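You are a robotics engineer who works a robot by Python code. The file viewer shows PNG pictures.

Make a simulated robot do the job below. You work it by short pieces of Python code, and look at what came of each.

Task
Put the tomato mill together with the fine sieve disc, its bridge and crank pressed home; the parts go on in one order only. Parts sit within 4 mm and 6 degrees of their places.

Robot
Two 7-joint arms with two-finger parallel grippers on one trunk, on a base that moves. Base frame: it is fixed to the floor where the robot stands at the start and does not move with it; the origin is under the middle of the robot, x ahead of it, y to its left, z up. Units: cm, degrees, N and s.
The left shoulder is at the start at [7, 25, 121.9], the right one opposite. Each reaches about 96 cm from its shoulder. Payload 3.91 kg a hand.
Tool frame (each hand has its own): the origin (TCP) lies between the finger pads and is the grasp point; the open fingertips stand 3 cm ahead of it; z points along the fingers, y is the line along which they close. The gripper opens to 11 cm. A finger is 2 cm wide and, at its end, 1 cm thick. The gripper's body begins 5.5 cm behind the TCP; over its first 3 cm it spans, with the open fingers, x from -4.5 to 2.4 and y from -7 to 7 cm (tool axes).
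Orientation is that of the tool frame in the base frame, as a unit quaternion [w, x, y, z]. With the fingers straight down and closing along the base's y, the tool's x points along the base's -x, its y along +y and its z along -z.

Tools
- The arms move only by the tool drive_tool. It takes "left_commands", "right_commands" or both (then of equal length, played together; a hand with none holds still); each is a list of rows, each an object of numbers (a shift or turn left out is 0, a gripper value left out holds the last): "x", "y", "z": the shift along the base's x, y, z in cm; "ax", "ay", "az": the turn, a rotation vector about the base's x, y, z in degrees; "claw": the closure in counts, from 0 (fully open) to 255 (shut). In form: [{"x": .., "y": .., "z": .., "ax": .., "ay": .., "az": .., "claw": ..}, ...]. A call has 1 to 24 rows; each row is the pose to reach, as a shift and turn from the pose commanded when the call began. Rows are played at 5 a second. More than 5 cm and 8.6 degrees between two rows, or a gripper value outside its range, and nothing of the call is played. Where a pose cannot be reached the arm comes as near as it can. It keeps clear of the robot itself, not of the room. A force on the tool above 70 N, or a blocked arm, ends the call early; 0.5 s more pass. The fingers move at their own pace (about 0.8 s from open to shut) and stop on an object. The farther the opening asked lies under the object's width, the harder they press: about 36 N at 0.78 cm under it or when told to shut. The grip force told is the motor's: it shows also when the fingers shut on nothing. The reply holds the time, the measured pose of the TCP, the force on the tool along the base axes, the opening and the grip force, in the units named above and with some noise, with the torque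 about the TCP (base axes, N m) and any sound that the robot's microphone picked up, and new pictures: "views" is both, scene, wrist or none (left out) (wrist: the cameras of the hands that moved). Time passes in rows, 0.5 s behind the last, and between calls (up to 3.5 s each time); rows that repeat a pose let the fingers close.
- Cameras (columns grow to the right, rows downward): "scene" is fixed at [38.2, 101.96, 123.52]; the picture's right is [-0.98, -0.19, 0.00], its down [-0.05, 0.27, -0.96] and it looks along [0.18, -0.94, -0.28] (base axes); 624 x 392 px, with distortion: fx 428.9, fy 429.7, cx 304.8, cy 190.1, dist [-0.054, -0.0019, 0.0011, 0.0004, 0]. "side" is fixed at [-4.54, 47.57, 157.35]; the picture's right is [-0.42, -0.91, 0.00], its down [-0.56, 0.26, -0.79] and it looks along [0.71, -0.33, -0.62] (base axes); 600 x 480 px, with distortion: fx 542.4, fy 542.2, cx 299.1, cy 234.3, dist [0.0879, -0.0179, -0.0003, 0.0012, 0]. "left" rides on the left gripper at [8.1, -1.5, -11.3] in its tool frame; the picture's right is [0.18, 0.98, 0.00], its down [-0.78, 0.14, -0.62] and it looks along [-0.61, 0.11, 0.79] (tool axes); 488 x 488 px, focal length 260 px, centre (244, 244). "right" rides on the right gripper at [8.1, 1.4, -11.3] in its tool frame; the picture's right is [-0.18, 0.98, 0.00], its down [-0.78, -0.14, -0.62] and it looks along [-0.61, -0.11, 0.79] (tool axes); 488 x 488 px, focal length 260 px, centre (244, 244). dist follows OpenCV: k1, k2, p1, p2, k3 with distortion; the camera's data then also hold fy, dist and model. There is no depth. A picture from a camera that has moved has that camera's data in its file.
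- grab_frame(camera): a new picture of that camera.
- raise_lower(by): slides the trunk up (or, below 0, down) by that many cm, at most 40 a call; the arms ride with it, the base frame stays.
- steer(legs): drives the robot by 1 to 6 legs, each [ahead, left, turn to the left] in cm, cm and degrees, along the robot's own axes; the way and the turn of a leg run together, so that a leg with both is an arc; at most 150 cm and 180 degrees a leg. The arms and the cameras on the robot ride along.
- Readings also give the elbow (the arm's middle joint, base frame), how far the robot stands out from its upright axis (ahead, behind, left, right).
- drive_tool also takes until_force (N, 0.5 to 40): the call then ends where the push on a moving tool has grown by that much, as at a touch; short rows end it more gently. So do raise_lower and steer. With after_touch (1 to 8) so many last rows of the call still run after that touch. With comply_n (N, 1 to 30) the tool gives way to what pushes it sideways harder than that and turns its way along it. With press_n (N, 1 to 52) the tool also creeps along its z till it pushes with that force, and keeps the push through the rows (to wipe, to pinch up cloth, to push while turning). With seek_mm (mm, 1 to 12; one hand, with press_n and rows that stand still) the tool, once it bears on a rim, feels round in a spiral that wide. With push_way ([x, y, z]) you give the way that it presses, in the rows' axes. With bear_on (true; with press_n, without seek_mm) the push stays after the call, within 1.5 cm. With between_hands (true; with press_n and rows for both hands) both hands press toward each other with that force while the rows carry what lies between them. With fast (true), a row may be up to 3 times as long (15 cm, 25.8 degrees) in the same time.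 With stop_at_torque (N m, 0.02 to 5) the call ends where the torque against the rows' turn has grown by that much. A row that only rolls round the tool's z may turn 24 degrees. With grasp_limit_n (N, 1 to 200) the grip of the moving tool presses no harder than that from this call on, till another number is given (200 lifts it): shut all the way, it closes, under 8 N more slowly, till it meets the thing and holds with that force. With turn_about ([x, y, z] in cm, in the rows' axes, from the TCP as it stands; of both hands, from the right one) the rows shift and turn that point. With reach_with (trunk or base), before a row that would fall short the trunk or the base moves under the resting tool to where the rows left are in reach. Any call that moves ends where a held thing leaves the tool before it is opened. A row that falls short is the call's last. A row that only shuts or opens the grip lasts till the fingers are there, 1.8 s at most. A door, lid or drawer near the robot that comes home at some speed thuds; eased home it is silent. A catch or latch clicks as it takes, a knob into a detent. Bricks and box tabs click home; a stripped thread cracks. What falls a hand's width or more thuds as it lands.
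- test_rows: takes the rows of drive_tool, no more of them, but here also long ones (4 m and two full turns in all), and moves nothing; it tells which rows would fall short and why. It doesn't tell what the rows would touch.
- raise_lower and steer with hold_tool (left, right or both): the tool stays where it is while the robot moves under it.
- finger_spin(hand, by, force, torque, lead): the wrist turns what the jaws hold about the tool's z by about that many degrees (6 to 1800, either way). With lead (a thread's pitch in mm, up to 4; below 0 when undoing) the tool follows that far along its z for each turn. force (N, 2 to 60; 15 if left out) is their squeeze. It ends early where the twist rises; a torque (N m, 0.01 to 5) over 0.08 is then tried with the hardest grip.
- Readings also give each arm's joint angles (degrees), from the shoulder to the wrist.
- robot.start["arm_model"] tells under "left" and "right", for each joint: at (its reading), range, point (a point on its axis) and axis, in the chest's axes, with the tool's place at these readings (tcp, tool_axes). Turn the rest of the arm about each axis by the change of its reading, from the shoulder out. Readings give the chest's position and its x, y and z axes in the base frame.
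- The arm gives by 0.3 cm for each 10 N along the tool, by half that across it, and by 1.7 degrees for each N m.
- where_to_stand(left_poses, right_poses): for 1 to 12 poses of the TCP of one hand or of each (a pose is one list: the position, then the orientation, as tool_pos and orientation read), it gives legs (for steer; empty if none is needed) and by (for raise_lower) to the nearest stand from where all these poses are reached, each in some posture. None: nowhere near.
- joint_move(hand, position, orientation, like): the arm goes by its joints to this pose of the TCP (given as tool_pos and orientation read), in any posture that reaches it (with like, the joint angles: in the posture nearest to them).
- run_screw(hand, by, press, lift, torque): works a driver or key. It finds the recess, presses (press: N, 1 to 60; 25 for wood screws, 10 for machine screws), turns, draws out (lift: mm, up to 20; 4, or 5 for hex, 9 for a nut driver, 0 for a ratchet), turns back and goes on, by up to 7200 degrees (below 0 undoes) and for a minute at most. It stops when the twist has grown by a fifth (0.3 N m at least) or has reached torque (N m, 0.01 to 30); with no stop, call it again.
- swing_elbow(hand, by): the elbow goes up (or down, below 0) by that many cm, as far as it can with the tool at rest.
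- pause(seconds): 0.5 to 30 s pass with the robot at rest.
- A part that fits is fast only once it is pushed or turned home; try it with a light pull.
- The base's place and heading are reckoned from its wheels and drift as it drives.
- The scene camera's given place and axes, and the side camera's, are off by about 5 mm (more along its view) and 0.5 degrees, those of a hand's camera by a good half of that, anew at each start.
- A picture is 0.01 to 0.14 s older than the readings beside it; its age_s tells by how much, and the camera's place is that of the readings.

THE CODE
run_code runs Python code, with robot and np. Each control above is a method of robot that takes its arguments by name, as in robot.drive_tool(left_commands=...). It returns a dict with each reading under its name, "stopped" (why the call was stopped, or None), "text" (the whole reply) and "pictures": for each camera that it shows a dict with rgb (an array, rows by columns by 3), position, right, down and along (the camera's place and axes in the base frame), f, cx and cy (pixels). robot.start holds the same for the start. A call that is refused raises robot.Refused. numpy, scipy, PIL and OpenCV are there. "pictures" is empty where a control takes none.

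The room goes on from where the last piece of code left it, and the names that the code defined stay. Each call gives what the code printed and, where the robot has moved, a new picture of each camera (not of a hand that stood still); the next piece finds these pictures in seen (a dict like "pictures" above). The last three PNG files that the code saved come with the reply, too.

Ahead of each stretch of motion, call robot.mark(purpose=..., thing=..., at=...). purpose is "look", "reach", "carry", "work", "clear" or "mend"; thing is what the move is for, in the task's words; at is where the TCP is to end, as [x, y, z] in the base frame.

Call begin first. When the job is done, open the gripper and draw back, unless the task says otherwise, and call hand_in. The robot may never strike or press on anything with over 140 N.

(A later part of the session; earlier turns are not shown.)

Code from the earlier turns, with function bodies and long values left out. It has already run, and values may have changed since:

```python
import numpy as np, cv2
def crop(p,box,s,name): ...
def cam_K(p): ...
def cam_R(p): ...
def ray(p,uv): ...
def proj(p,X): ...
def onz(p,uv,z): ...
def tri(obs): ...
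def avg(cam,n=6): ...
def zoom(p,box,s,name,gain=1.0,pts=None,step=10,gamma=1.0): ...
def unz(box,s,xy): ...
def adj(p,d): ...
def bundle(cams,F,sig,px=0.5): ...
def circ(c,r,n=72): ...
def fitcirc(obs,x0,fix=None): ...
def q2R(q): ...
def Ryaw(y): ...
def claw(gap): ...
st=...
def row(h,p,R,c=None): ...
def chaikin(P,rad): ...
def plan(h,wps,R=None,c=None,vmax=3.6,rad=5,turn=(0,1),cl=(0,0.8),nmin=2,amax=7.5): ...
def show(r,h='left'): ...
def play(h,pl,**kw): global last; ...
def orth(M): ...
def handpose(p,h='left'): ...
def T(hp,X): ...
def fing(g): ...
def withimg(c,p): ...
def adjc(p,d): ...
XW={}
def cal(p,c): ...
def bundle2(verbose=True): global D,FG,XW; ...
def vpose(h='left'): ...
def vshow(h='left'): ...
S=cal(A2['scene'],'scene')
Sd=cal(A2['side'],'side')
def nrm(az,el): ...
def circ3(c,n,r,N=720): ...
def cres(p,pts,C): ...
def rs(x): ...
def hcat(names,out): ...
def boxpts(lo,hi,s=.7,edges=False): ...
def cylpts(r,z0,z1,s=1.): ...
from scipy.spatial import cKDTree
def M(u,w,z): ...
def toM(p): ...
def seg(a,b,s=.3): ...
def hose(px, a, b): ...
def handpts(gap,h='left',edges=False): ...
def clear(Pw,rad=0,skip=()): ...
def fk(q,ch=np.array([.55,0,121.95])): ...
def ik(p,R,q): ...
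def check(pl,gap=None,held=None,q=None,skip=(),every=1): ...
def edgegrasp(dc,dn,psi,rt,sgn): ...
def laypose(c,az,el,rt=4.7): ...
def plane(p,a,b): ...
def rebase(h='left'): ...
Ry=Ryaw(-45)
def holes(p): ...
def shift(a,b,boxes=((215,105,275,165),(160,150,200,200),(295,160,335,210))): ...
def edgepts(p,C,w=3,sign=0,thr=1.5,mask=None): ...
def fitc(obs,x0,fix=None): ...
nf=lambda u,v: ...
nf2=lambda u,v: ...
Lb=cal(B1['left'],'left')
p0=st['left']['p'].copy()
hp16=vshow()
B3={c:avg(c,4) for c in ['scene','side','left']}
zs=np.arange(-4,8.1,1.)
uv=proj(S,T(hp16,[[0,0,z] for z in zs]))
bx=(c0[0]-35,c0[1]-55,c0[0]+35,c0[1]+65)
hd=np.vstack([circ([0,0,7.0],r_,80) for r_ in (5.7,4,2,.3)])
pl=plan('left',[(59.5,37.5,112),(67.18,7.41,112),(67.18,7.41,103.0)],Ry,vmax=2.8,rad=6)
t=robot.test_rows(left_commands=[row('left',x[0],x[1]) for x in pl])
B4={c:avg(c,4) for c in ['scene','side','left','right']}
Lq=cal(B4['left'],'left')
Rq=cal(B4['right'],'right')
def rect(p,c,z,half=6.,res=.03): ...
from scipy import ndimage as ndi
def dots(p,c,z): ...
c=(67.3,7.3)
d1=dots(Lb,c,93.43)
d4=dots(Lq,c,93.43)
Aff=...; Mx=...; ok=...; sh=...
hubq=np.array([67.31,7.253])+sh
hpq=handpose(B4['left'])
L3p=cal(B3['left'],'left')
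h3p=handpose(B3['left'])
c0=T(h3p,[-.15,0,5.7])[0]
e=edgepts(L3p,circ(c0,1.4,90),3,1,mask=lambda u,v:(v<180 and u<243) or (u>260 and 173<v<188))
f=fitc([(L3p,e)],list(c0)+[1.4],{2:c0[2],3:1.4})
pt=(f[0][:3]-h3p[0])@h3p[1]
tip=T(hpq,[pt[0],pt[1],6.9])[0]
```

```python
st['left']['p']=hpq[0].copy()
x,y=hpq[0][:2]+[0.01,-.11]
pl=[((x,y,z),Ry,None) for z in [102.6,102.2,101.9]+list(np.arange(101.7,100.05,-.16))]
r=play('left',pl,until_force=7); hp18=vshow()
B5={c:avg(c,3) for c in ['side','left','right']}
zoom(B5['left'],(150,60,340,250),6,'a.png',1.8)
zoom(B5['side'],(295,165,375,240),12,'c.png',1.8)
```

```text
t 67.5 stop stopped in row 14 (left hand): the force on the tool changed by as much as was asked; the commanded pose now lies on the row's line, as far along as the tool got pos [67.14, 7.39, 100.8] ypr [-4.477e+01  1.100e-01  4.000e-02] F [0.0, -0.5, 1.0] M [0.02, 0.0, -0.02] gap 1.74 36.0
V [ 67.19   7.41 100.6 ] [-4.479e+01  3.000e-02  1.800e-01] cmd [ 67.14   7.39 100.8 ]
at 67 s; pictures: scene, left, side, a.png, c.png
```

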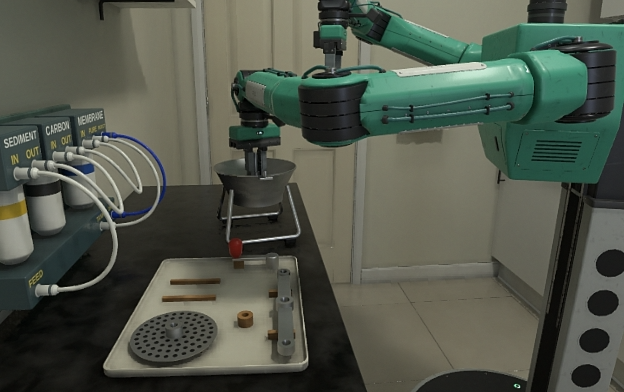

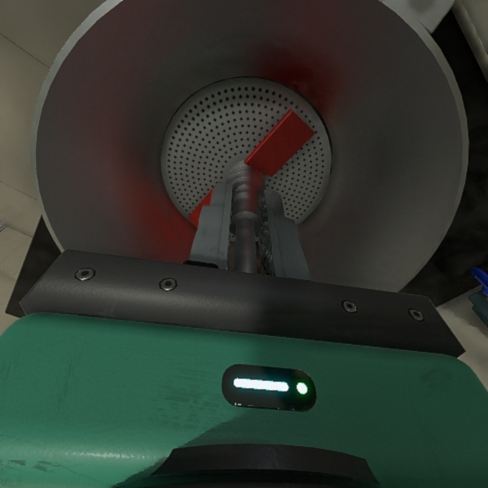

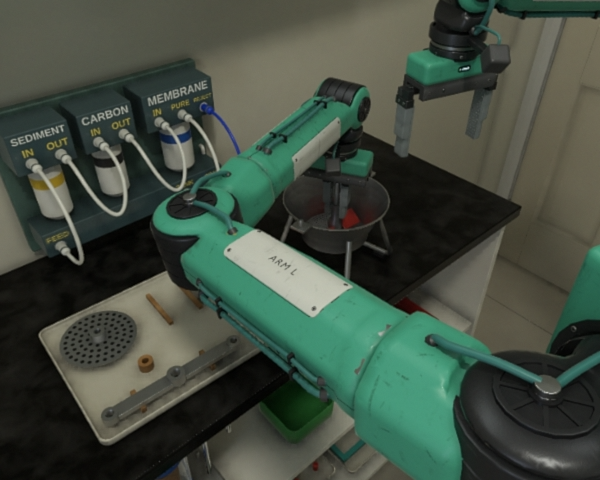

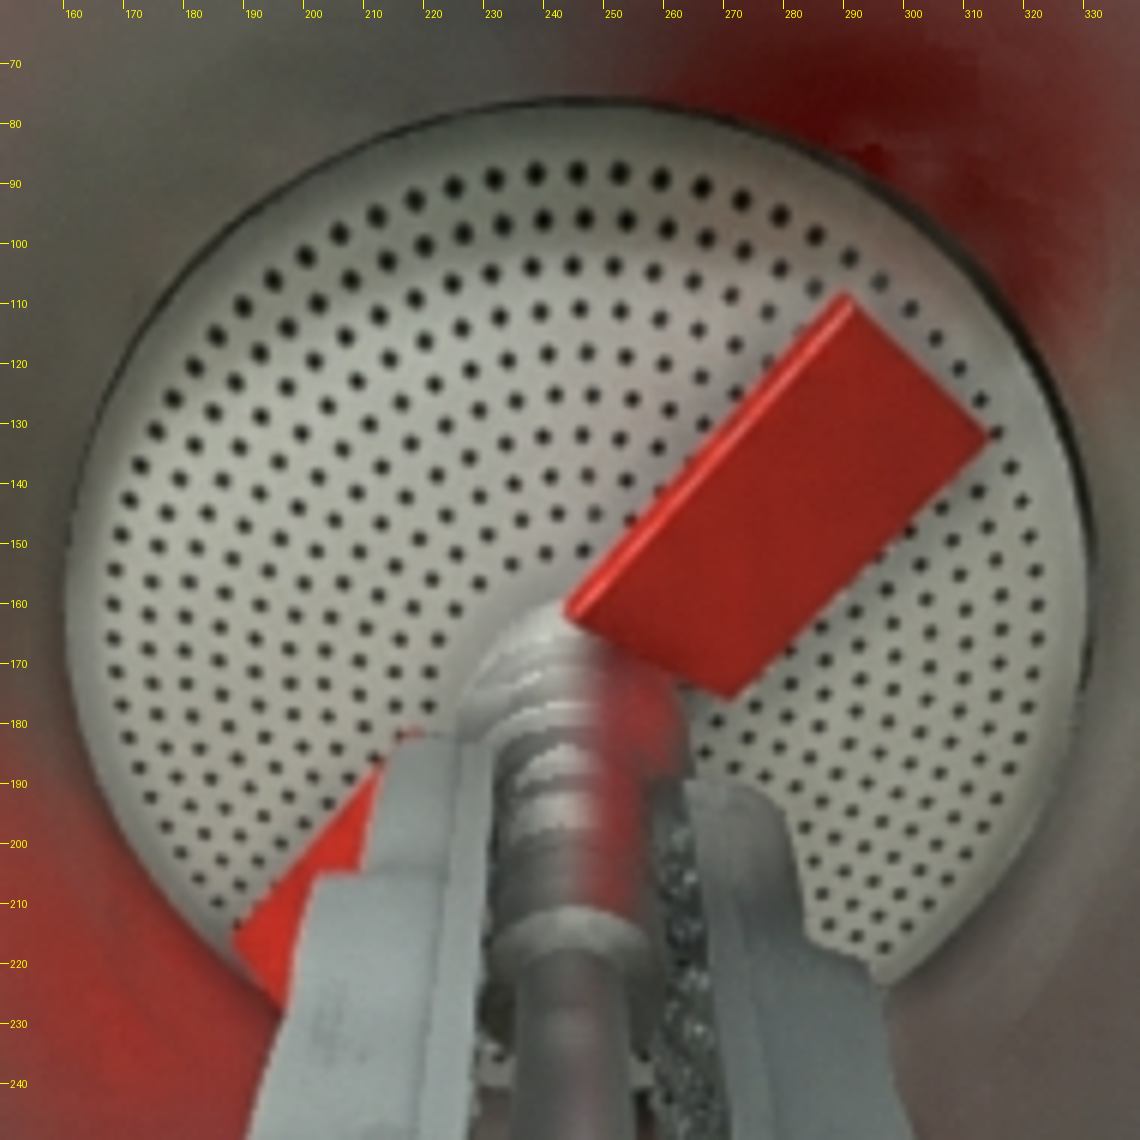

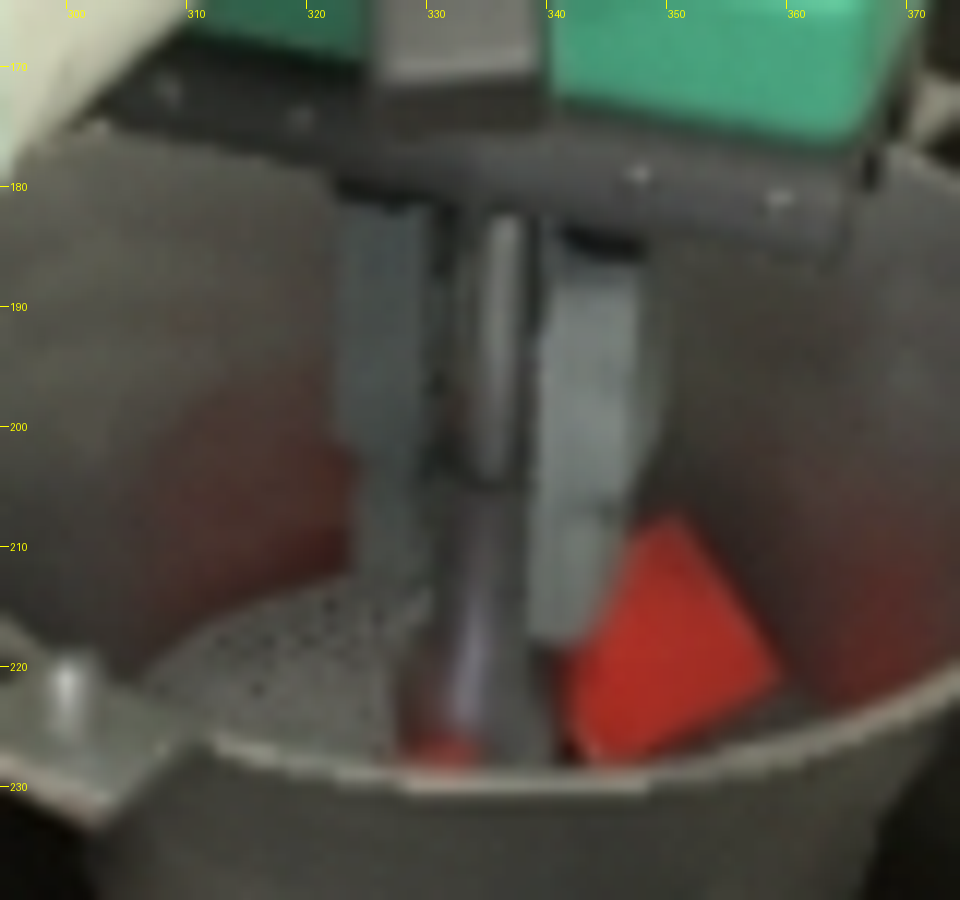

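```python
robot.mark(purpose='clear',thing='paddle with spindle',at=[67.25,7.4,109.5])
st['left']['p']=hp18[0].copy(); st['left']['R']=Ry; p0=hp18[0].copy(); st['left']['c']=claw(4.6)
pl=[(p0,Ry,claw(2.3)),(p0,Ry,claw(4.6))]+plan('left',[(67.25,7.4,109.5)],Ryaw(-61.6),claw(4.6),vmax=2.6)
r=play('left',pl); hp19=vshow()
B6={c:avg(c,4) for c in ['scene','side','left','right']}
L6=cal(B6['left'],'left');R6=cal(B6['right'],'right')
zoom(B6['left'],(150,0,340,250),5,'a.png',1.8,pts=np.r_[proj(L6,circ([67.28,7.33,104.4],.5,12)),proj(L6,circ([67.28,7.33,100.0],.9,12)),proj(L6,XW['pinN'])])
zoom(B6['right'],(230,170,390,290),7,'b.png',1.5,pts=np.r_[proj(R6,circ([67.28,7.33,104.4],.5,8)),proj(R6,XW['pinF'])])
zoom(B6['side'],(280,150,395,245),10,'c.png',1.8,pts=np.r_[proj(Sd,circ([67.28,7.33,104.4],.5,8)),proj(Sd,[XW['pinN'],XW['pinF']])])
```

```text
t 69.8 stop None pos [67.28, 7.29, 109.47] ypr [-61.34  -0.14  -0.22] F [0.1, -0.4, 0.5] M [-0.02, -0.01, -0.02] gap 4.64 0.0
V [ 67.36   7.35 109.38] [-61.21  -0.23  -0.09] cmd [ 67.25   7.4  109.5 ]
at 70 s; pictures: scene, left, side, a.png, b.png, c.png
```

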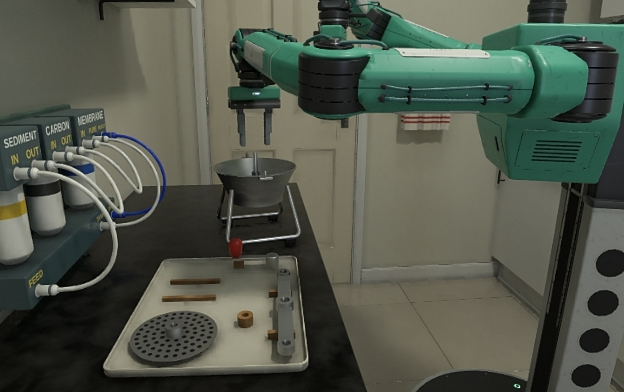

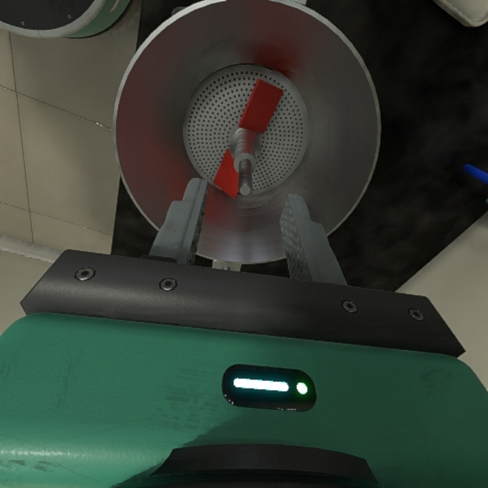

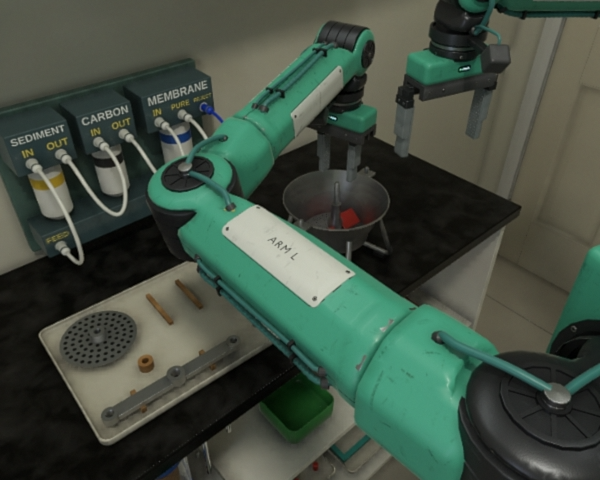

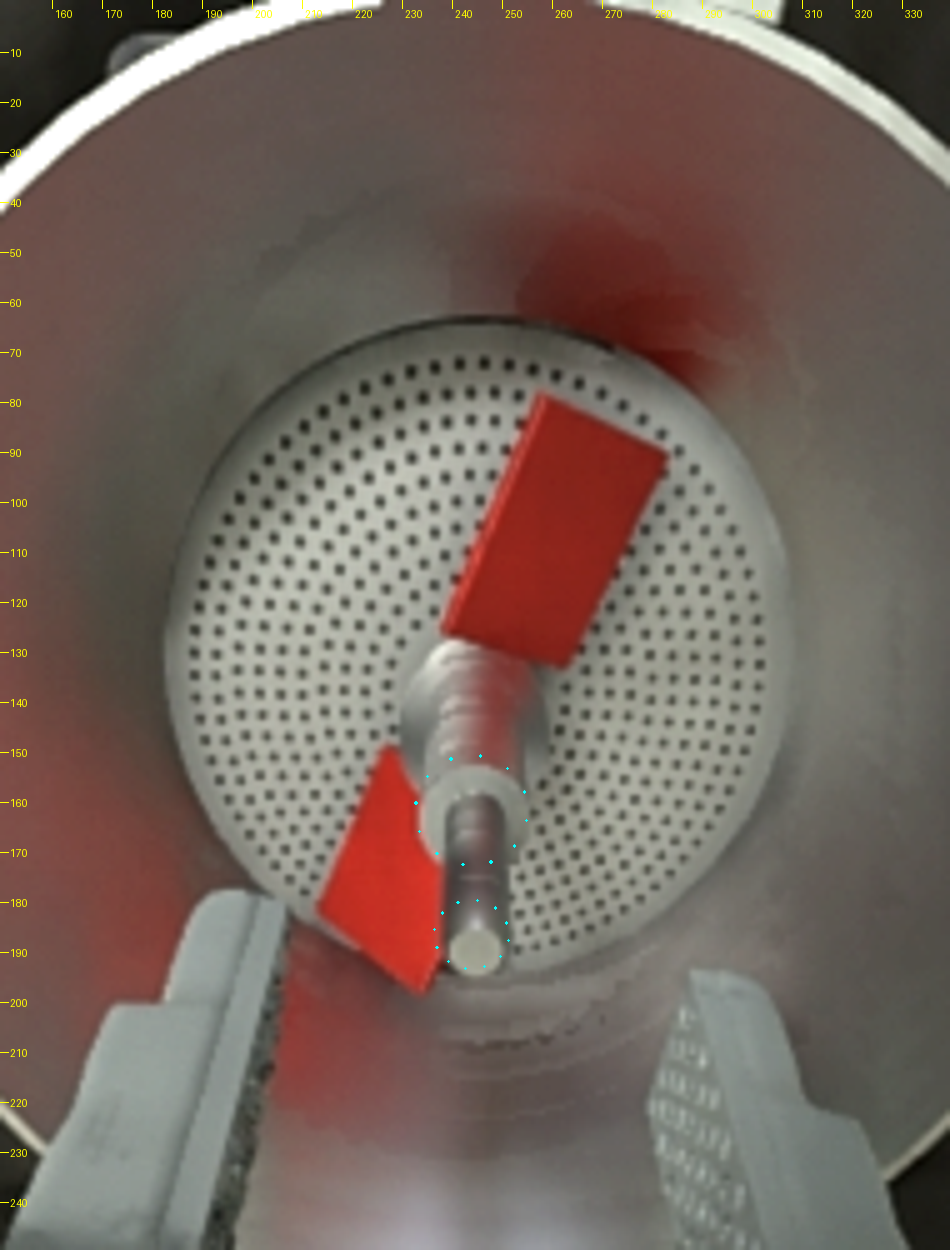

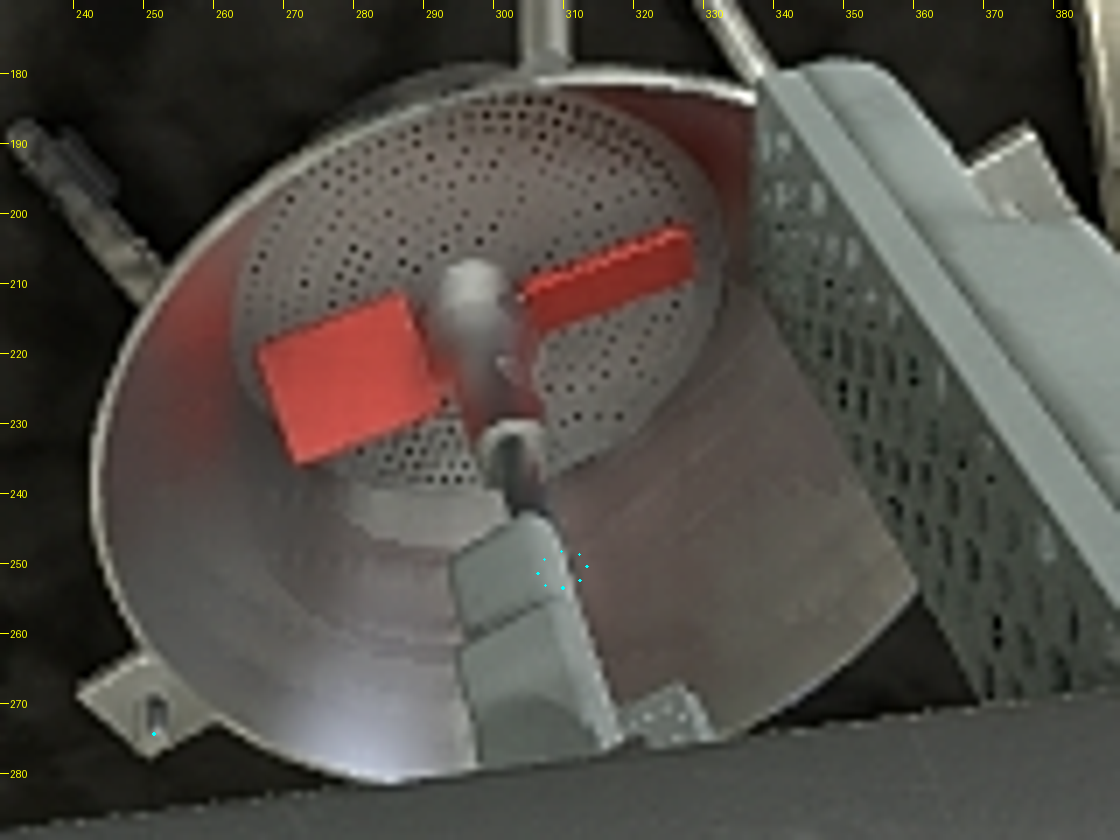

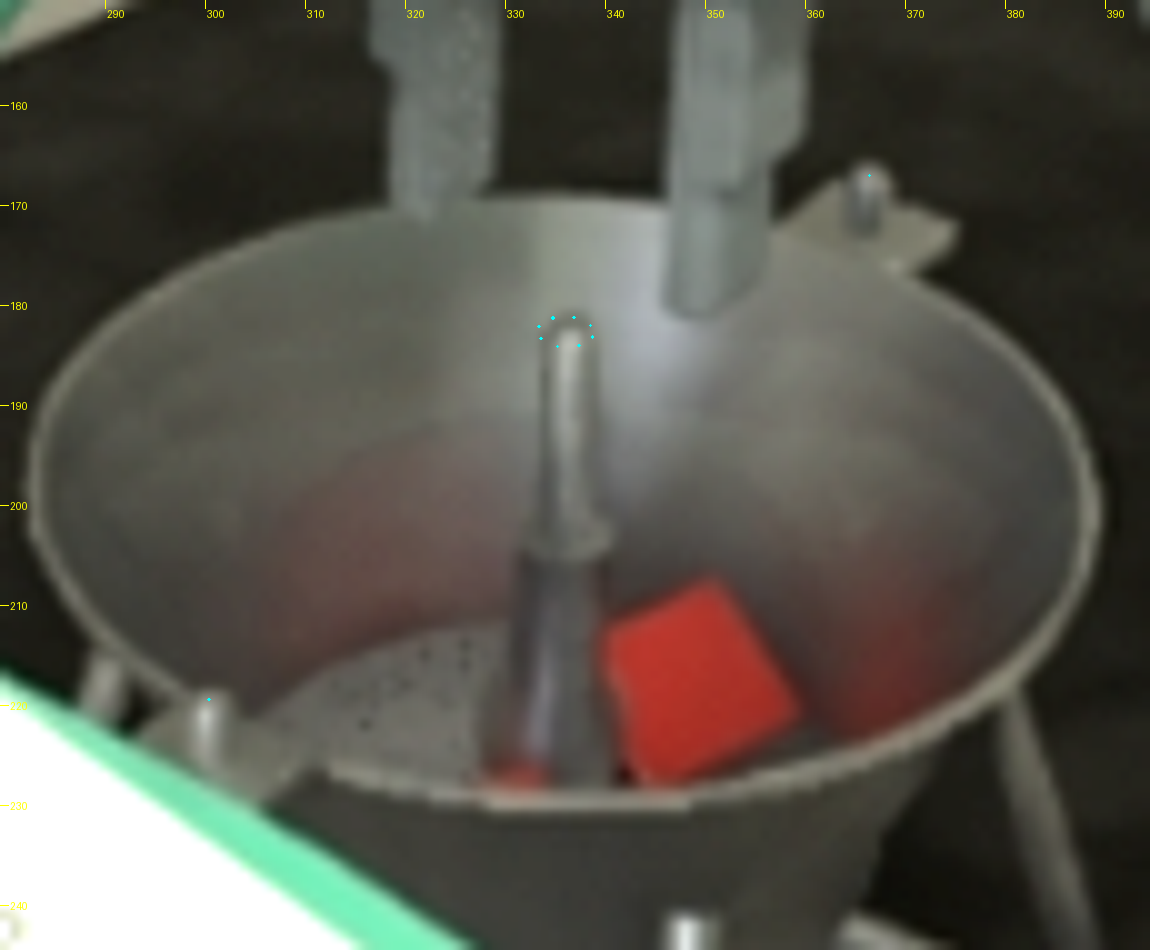

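```python
spin6=onz(L6,unz((150,0),5,(475,949)),104.55); print('spindle top',spin6, tri([(L6,unz((150,0),5,(475,949))),(Sd,(336.2,182.1)),(S,(255.3,152.5))]))
nf6=lambda u,v: v<240+.13*u-6 and not((145<u<210 or 278<u<350) and v>175)
e=edgepts(L6,circ([67.3,7.33,101.15],9.8,160),5,0,mask=nf6)
print('rim6',fitc([(L6,e)],[67.3,7.33,101.15,9.8],{3:9.8}),fitc([(L6,e)],[67.3,7.33,101.15,9.8],{2:101.15}))
zoom(B6['left'],(200,245,260,280),16,'b.png',1.5,pts=proj(L6,[XW['pinF'],np.r_[XW['pinF'][:2],101.2]]))
st['left']['p']=hp19[0].copy()
bc=XW['bC']; Rb_=Ryaw(-75.5)
robot.mark(purpose='reach',thing='bridge',at=[float(bc[0]),float(bc[1]),89.3])
pl=plan('left',[(64,15,110),(bc[0],bc[1],104),(bc[0],bc[1],95)],Rb_,claw(5.0),vmax=3.8,rad=7)
check(pl,every=2,skip=('paddle','blades'))
r=play('left',pl); hp20=vshow()
B7={c:avg(c,4) for c in ['scene','side','left']}
L7=cal(B7['left'],'left')
zoom(B7['left'],(160,0,340,285),4,'a.png',1.2,pts=np.r_[proj(L7,circ(bc,1.45,16)),proj(L7,seg(XW['bR'],XW['bL'],1.))])
```

```text
spindle top [ 67.39612623   7.25897271 104.55      ] (array([ 67.31853023,   7.22748315, 104.42436921]), [array([-1.2, -1.2]), array([0.3, 0.2]), array([-0.7, -0.3])])
rim6 (array([ 67.479,   7.357, 101.257,   9.8  ]), 0.13, 99) (array([ 67.507,   7.324, 101.15 ,   9.854]), 0.13, 99)
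0 [ 67.1   7.9 109.4] [  89.   21.  -79.   77.   87. -100.   -5.] fing:bowl 7.93 body:lug 13.97 cam:lug 17.21 arm:lug 18.2
2 [ 65.2  12.2 109.6] [  89.   27.  -78.   84.   88. -101.   -7.] fing:bowl 6.0 body:lug 12.86 cam:lug 17.86 arm:lug 19.06
4 [ 62.4  18.7 109.1] [  87.   37.  -77.   93.   89. -101.  -10.] fing:lug 3.79 body:lug 12.03 cam:lug 20.1 arm:lug 19.88
6 [ 59.6  25.1 107.8] [  85.   47.  -77.  100.   89. -100.  -15.] fing:lug 7.25 body:lug 11.49 cam:lug 23.31 arm:lug 20.26
8 [ 56.9  31.5 106.4] [ 83.  57. -77. 105.  89. -99. -22.] fing:knob 12.8 body:lug 14.21 cam:lug 27.25 arm:lug 22.2
10 [ 54.1  37.8 105. ] [ 81.  66. -77. 108.  88. -96. -31.] fing:bridge 13.54 body:lug 18.68 cam:bridge 26.87 arm:paddle 22.24
12 [ 52.2  42.3 100.3] [ 77.  72. -79. 108.  86. -90. -38.] fing:bridge 9.03 body:bridge 17.29 cam:bridge 22.17 arm:paddle 17.57
14 [52.  42.8 95.6] [ 73.  72. -81. 107.  83. -85. -40.] fing:bridge 4.59 body:bridge 12.61 cam:bridge 17.49 arm:paddle 13.07
15 [52.  42.8 95. ] [ 72.  72. -81. 107.  83. -84. -40.] fing:bridge 4.06 body:bridge 12.02 cam:bridge 16.9 arm:paddle 12.52
t 74.0 stop None pos [51.84, 42.65, 95.02] ypr [-7.521e+01 -4.100e-01 -3.000e-02] F [0.2, 0.0, -0.3] M [0.0, -0.02, 0.01] gap 4.91 0.1
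V [51.95 42.53 95.19] [-75.15  -0.42  -0.2 ] cmd [51.98 42.78 95.  ]
at 74 s; pictures: scene, left, side, b.png, a.png
```

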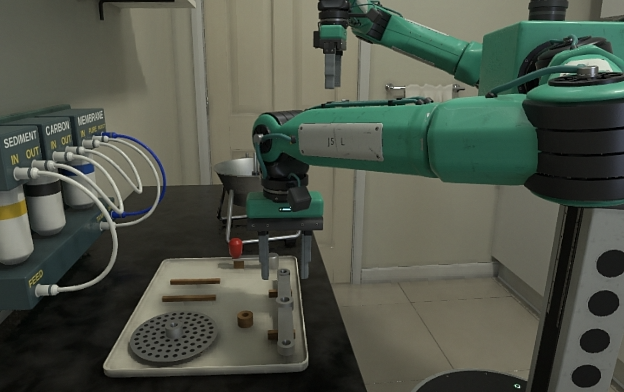

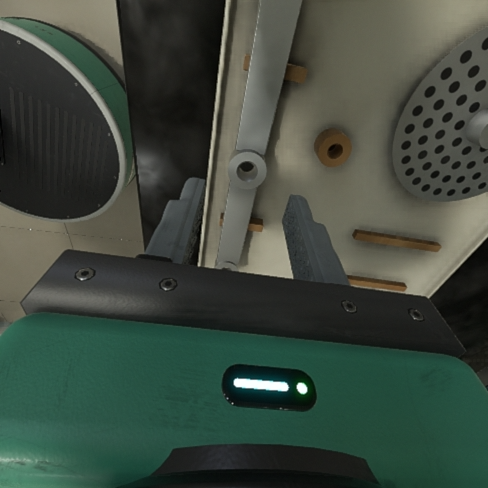

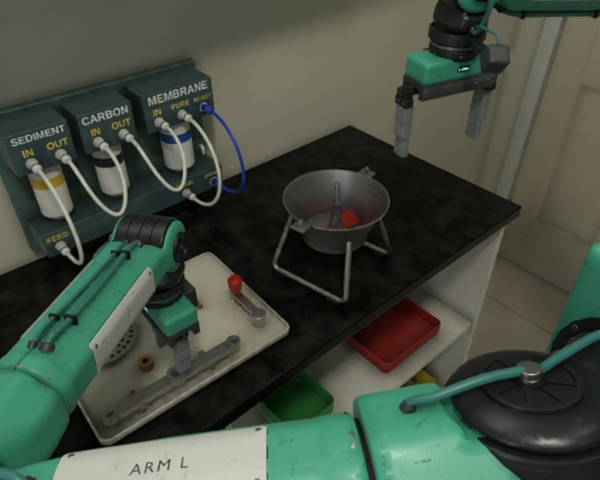

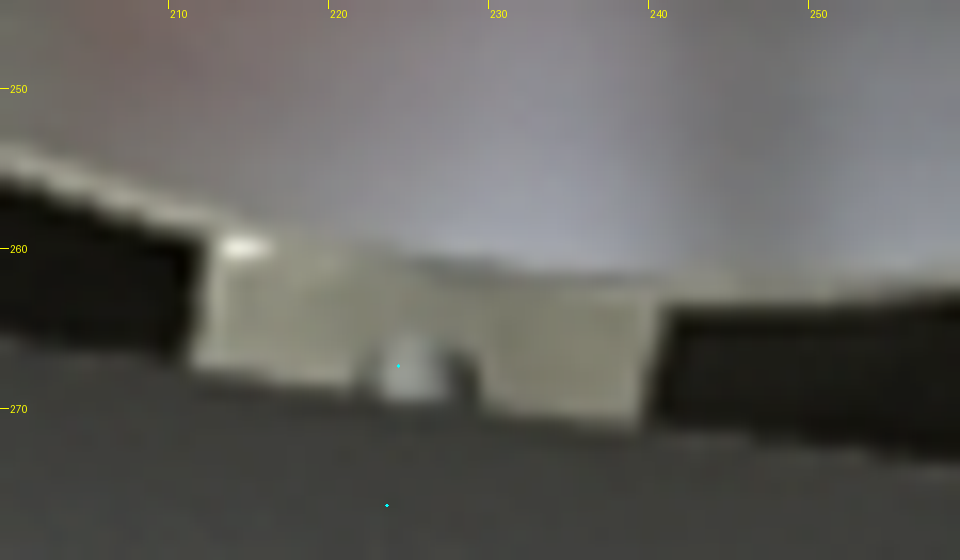

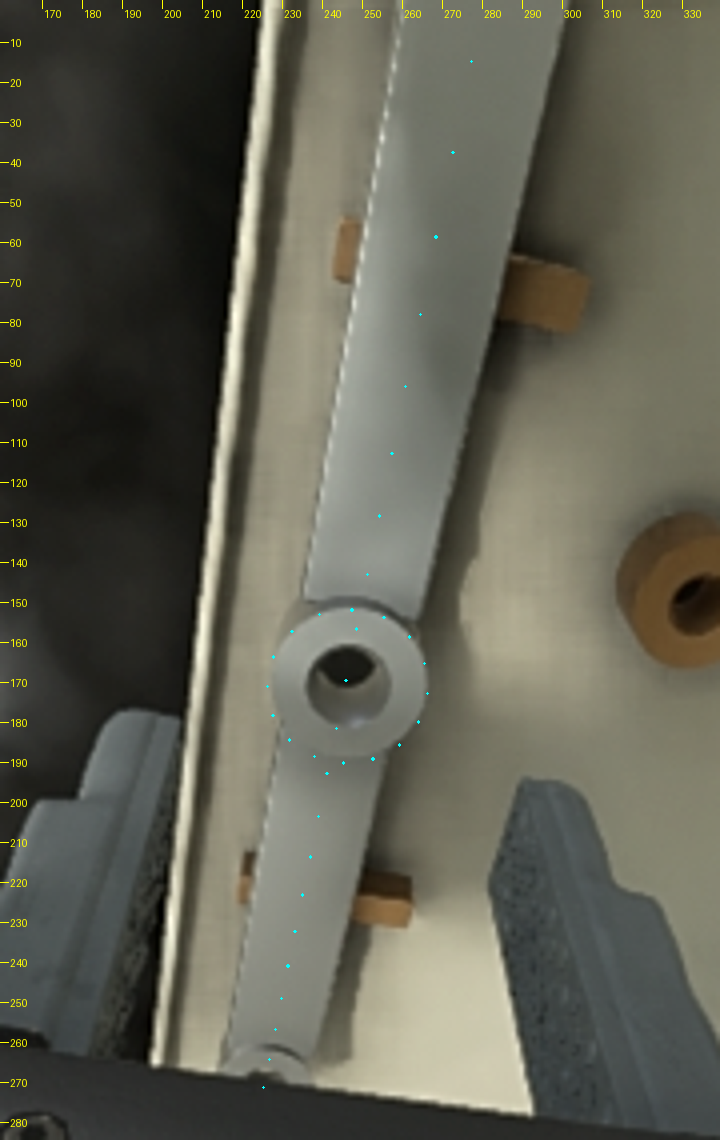

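```python
e=edgepts(L7,circ([bc[0],bc[1],88.3],.75,40),3,0)
f=fitc([(L7,e)],[bc[0],bc[1],88.3,.75],{2:88.3}); print('hole',f)
e=edgepts(L7,circ([bc[0],bc[1],88.3],1.4,60),3,0)
f2=fitc([(L7,e)],[bc[0],bc[1],88.3,1.4],{2:88.3}); print('boss',f2)
b2=onz(L7,unz((160,0),4,(348,686)),88.3); print(b2)
a_=[onz(L7,unz((160,0),4,q_),87.5) for q_ in [(399,10),(563,10),(228,1040),(310,1040)]]
d_=(a_[0]+a_[1]-a_[2]-a_[3]); print('bar dir',np.degrees(np.arctan2(d_[1],d_[0])))
print('tray rim offset',(onz(L7,unz((160,0),4,(208,680)),86.25)-b2)@hp20[1])
st['left']['p']=hp20[0].copy()
tx=(f[0][:2]+f2[0][:2]+b2[:2])/3
pl=plan('left',[(tx[0],tx[1],89.78)],Rb_,claw(4.0),vmax=1.6)
p0=pl[-1][0]
pl+=[(p0,Rb_,claw(3.8))]
r=play('left',pl); hp21=vshow()
Ba=avg('left',2);La=cal(Ba,'left')
zoom(Ba,(160,0,340,285),4,'a.png',1.4,pts=np.r_[proj(La,T(hp21,circ([0,0,hp21[0][2]-88.3],1.4,16)))])
```

```text
hole (array([51.968, 42.858, 88.3  ,  0.76 ]), 0.08, 41)
boss (array([51.969, 42.871, 88.3  ,  1.402]), 0.08, 56)
[51.95142035 42.86057562 88.3       ]
bar dir 104.21734736598168
tray rim offset [-1.21453068 -2.60370874  2.04029113]
t 76.0 stop None pos [51.78, 42.81, 89.81] ypr [-7.514e+01 -5.000e-02  2.500e-01] F [-0.4, 0.5, 0.0] M [0.02, -0.04, 0.02] gap 3.71 0.2
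V [51.82 42.9  89.73] [-7.519e+01 -6.000e-02  2.400e-01] cmd [51.96 42.86 89.78]
at 76 s; pictures: scene, left, side, a.png
```

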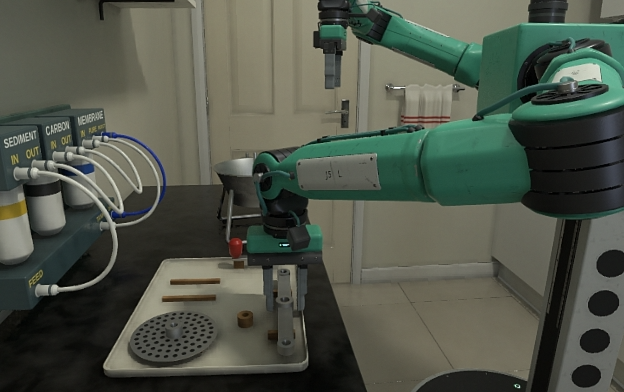

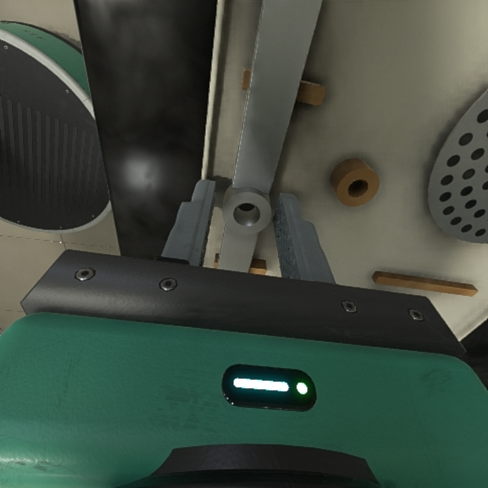

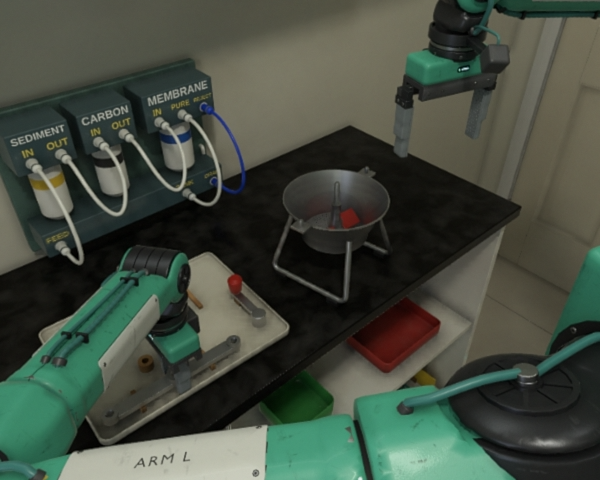

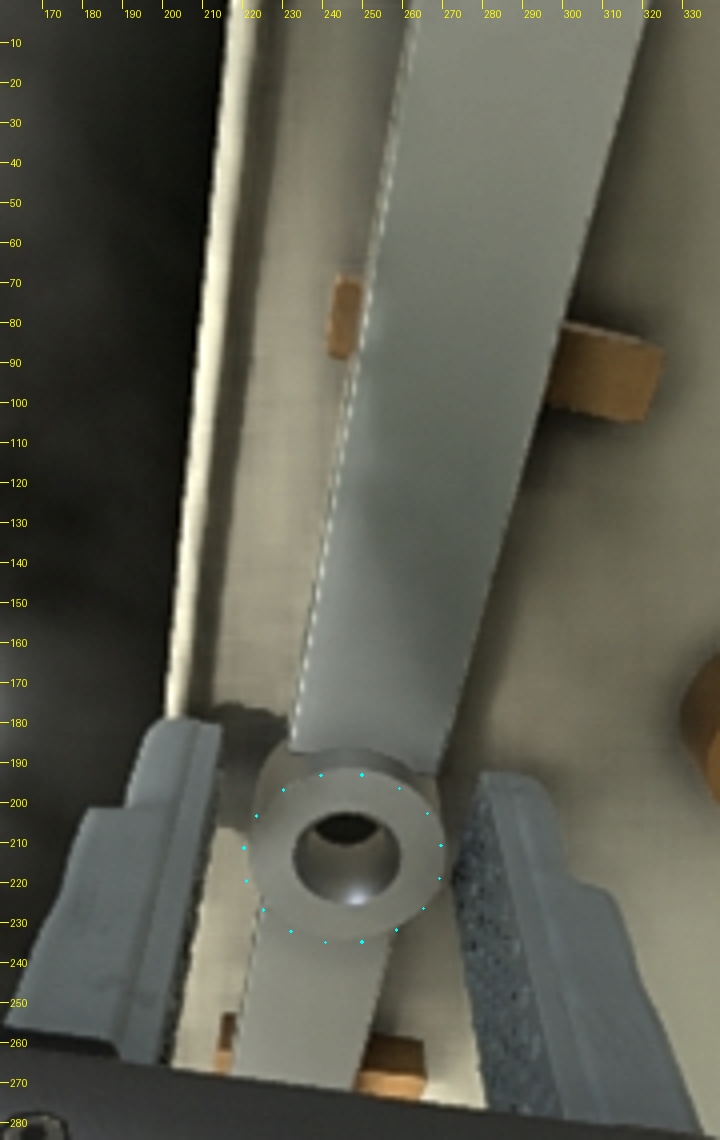

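```python
p0=st['left']['p']+hp21[1]@np.array([.06,.06,0])
r=play('left',[(p0,Rb_,claw(3.5)),(p0,Rb_,255),(p0,Rb_,255)]); hp22=vshow()
Bb=avg('left',3)
if 2.4<r['left_finger_gap']<2.95:
    robot.mark(purpose='carry',thing='bridge',at=[67.3,7.32,104.9])
    st['left']['p']=hp22[0].copy(); p0=hp22[0]
    Rm=Ryaw(-61.5)
    hd=np.vstack([circ([x_,0,3.9],1.3,12) for x_ in np.linspace(-10.65,10.65,21)])
    pl=plan('left',[p0+[0,0,9],(54.5,37,110.8),(67.32,7.3,110.8),(67.32,7.3,109.3)],Rm,vmax=2.9,rad=5,turn=(.2,.9))
    check(pl,gap=2.7,held=hd,every=2,skip=('paddle','blades','bridge'))
    r=play('left',pl); hp23=vshow()
    B8={c:avg(c,4) for c in ['scene','side','left','right']}
    zoom(Bb,(160,0,340,285),4,'a.png',1.4);zoom(B8['left'],(160,0,340,285),4,'b.png',1.4);hcat(['a.png','b.png'],'a.png')
    zoom(B8['side'],(270,120,400,245),9,'b.png',1.8)
    zoom(B8['scene'],(205,115,305,200),11,'c.png',1.5)
```

```text
t 77.0 stop None pos [51.74, 42.99, 89.82] ypr [-7.514e+01  2.000e-02  1.600e-01] F [-0.4, -0.5, 0.6] M [0.04, 0.01, -0.05] gap 2.72 36.3
V [51.93 42.82 89.85] [-7.513e+01 -2.000e-02  1.300e-01] cmd [52.01 42.94 89.78]
0 [51.9 42.8 90.3] [ 70.  71. -85. 105.  80. -78. -40.] fing:tray 0.95 body:tray 9.48 cam:tray 14.36 arm:paddle 8.22 held:tray 0.72
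2 [51.9 42.8 94.1] [ 73.  72. -83. 107.  82. -83. -40.] fing:tray 4.76 body:tray 13.29 cam:tray 18.17 arm:paddle 11.72 held:tray 3.97
4 [52.3 42.  99.8] [ 77.  72. -80. 108.  86. -89. -39.] fing:tray 10.39 body:hoses 17.86 cam:tray 23.8 arm:paddle 17.13 held:crank 8.7
6 [ 53.2  39.8 105. ] [ 82.  69. -78. 108.  89. -96. -35.] fing:tray 15.6 body:hoses 19.38 cam:hoses 27.6 arm:paddle 22.23 held:lug 11.4
8 [ 54.6  36.7 109.5] [  86.   64.  -76.  106.   92. -101.  -29.] fing:knob 18.23 body:lug 20.33 cam:hoses 29.18 arm:paddle 25.81 held:lug 9.01
10 [ 56.8  31.7 110.8] [  88.   56.  -76.  104.   92. -102.  -22.] fing:lug 14.77 body:lug 17.76 cam:hoses 29.82 arm:lug 26.02 held:lug 5.84
12 [ 59.1  26.5 110.8] [  88.   49.  -77.  100.   91. -102.  -16.] fing:lug 10.01 body:lug 14.8 cam:lug 26.53 arm:lug 23.57 held:lug 4.31
14 [ 61.3  21.2 110.8] [  89.   41.  -77.   95.   91. -102.  -11.] fing:lug 6.2 body:lug 13.71 cam:lug 23.0 arm:lug 22.03 held:lug 4.3
16 [ 63.6  16.  110.8] [  90.   33.  -78.   89.   90. -102.   -7.] fing:lug 5.19 body:lug 13.71 cam:lug 20.21 arm:lug 20.86 held:lug 4.31
18 [ 65.9  10.7 110.8] [  90.   25.  -79.   82.   89. -101.   -5.] fing:lug 7.89 body:lug 14.41 cam:lug 18.71 arm:lug 19.84 held:lug 4.29
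20 [ 67.3   7.4 109.7] [  90.   20.  -80.   77.   88. -100.   -5.] fing:bowl 9.02 body:lug 14.05 cam:lug 17.56 arm:lug 18.52 held:lug 3.25
21 [ 67.3   7.3 109.3] [  89.   20.  -80.   77.   87. -100.   -5.] fing:bowl 8.78 body:lug 13.58 cam:lug 17.12 arm:lug 18.16 held:lug 2.81
t 81.9 stop None pos [67.3, 7.57, 109.26] ypr [-61.44  -0.37   0.18] F [0.6, -0.3, -1.0] M [0.0, -0.02, 0.03] gap 2.72 35.7
V [ 67.43   7.61 109.24] [-61.56  -0.34   0.22] cmd [ 67.32   7.3  109.3 ]
at 82 s; pictures: scene, left, side, a.png, b.png, c.png
```

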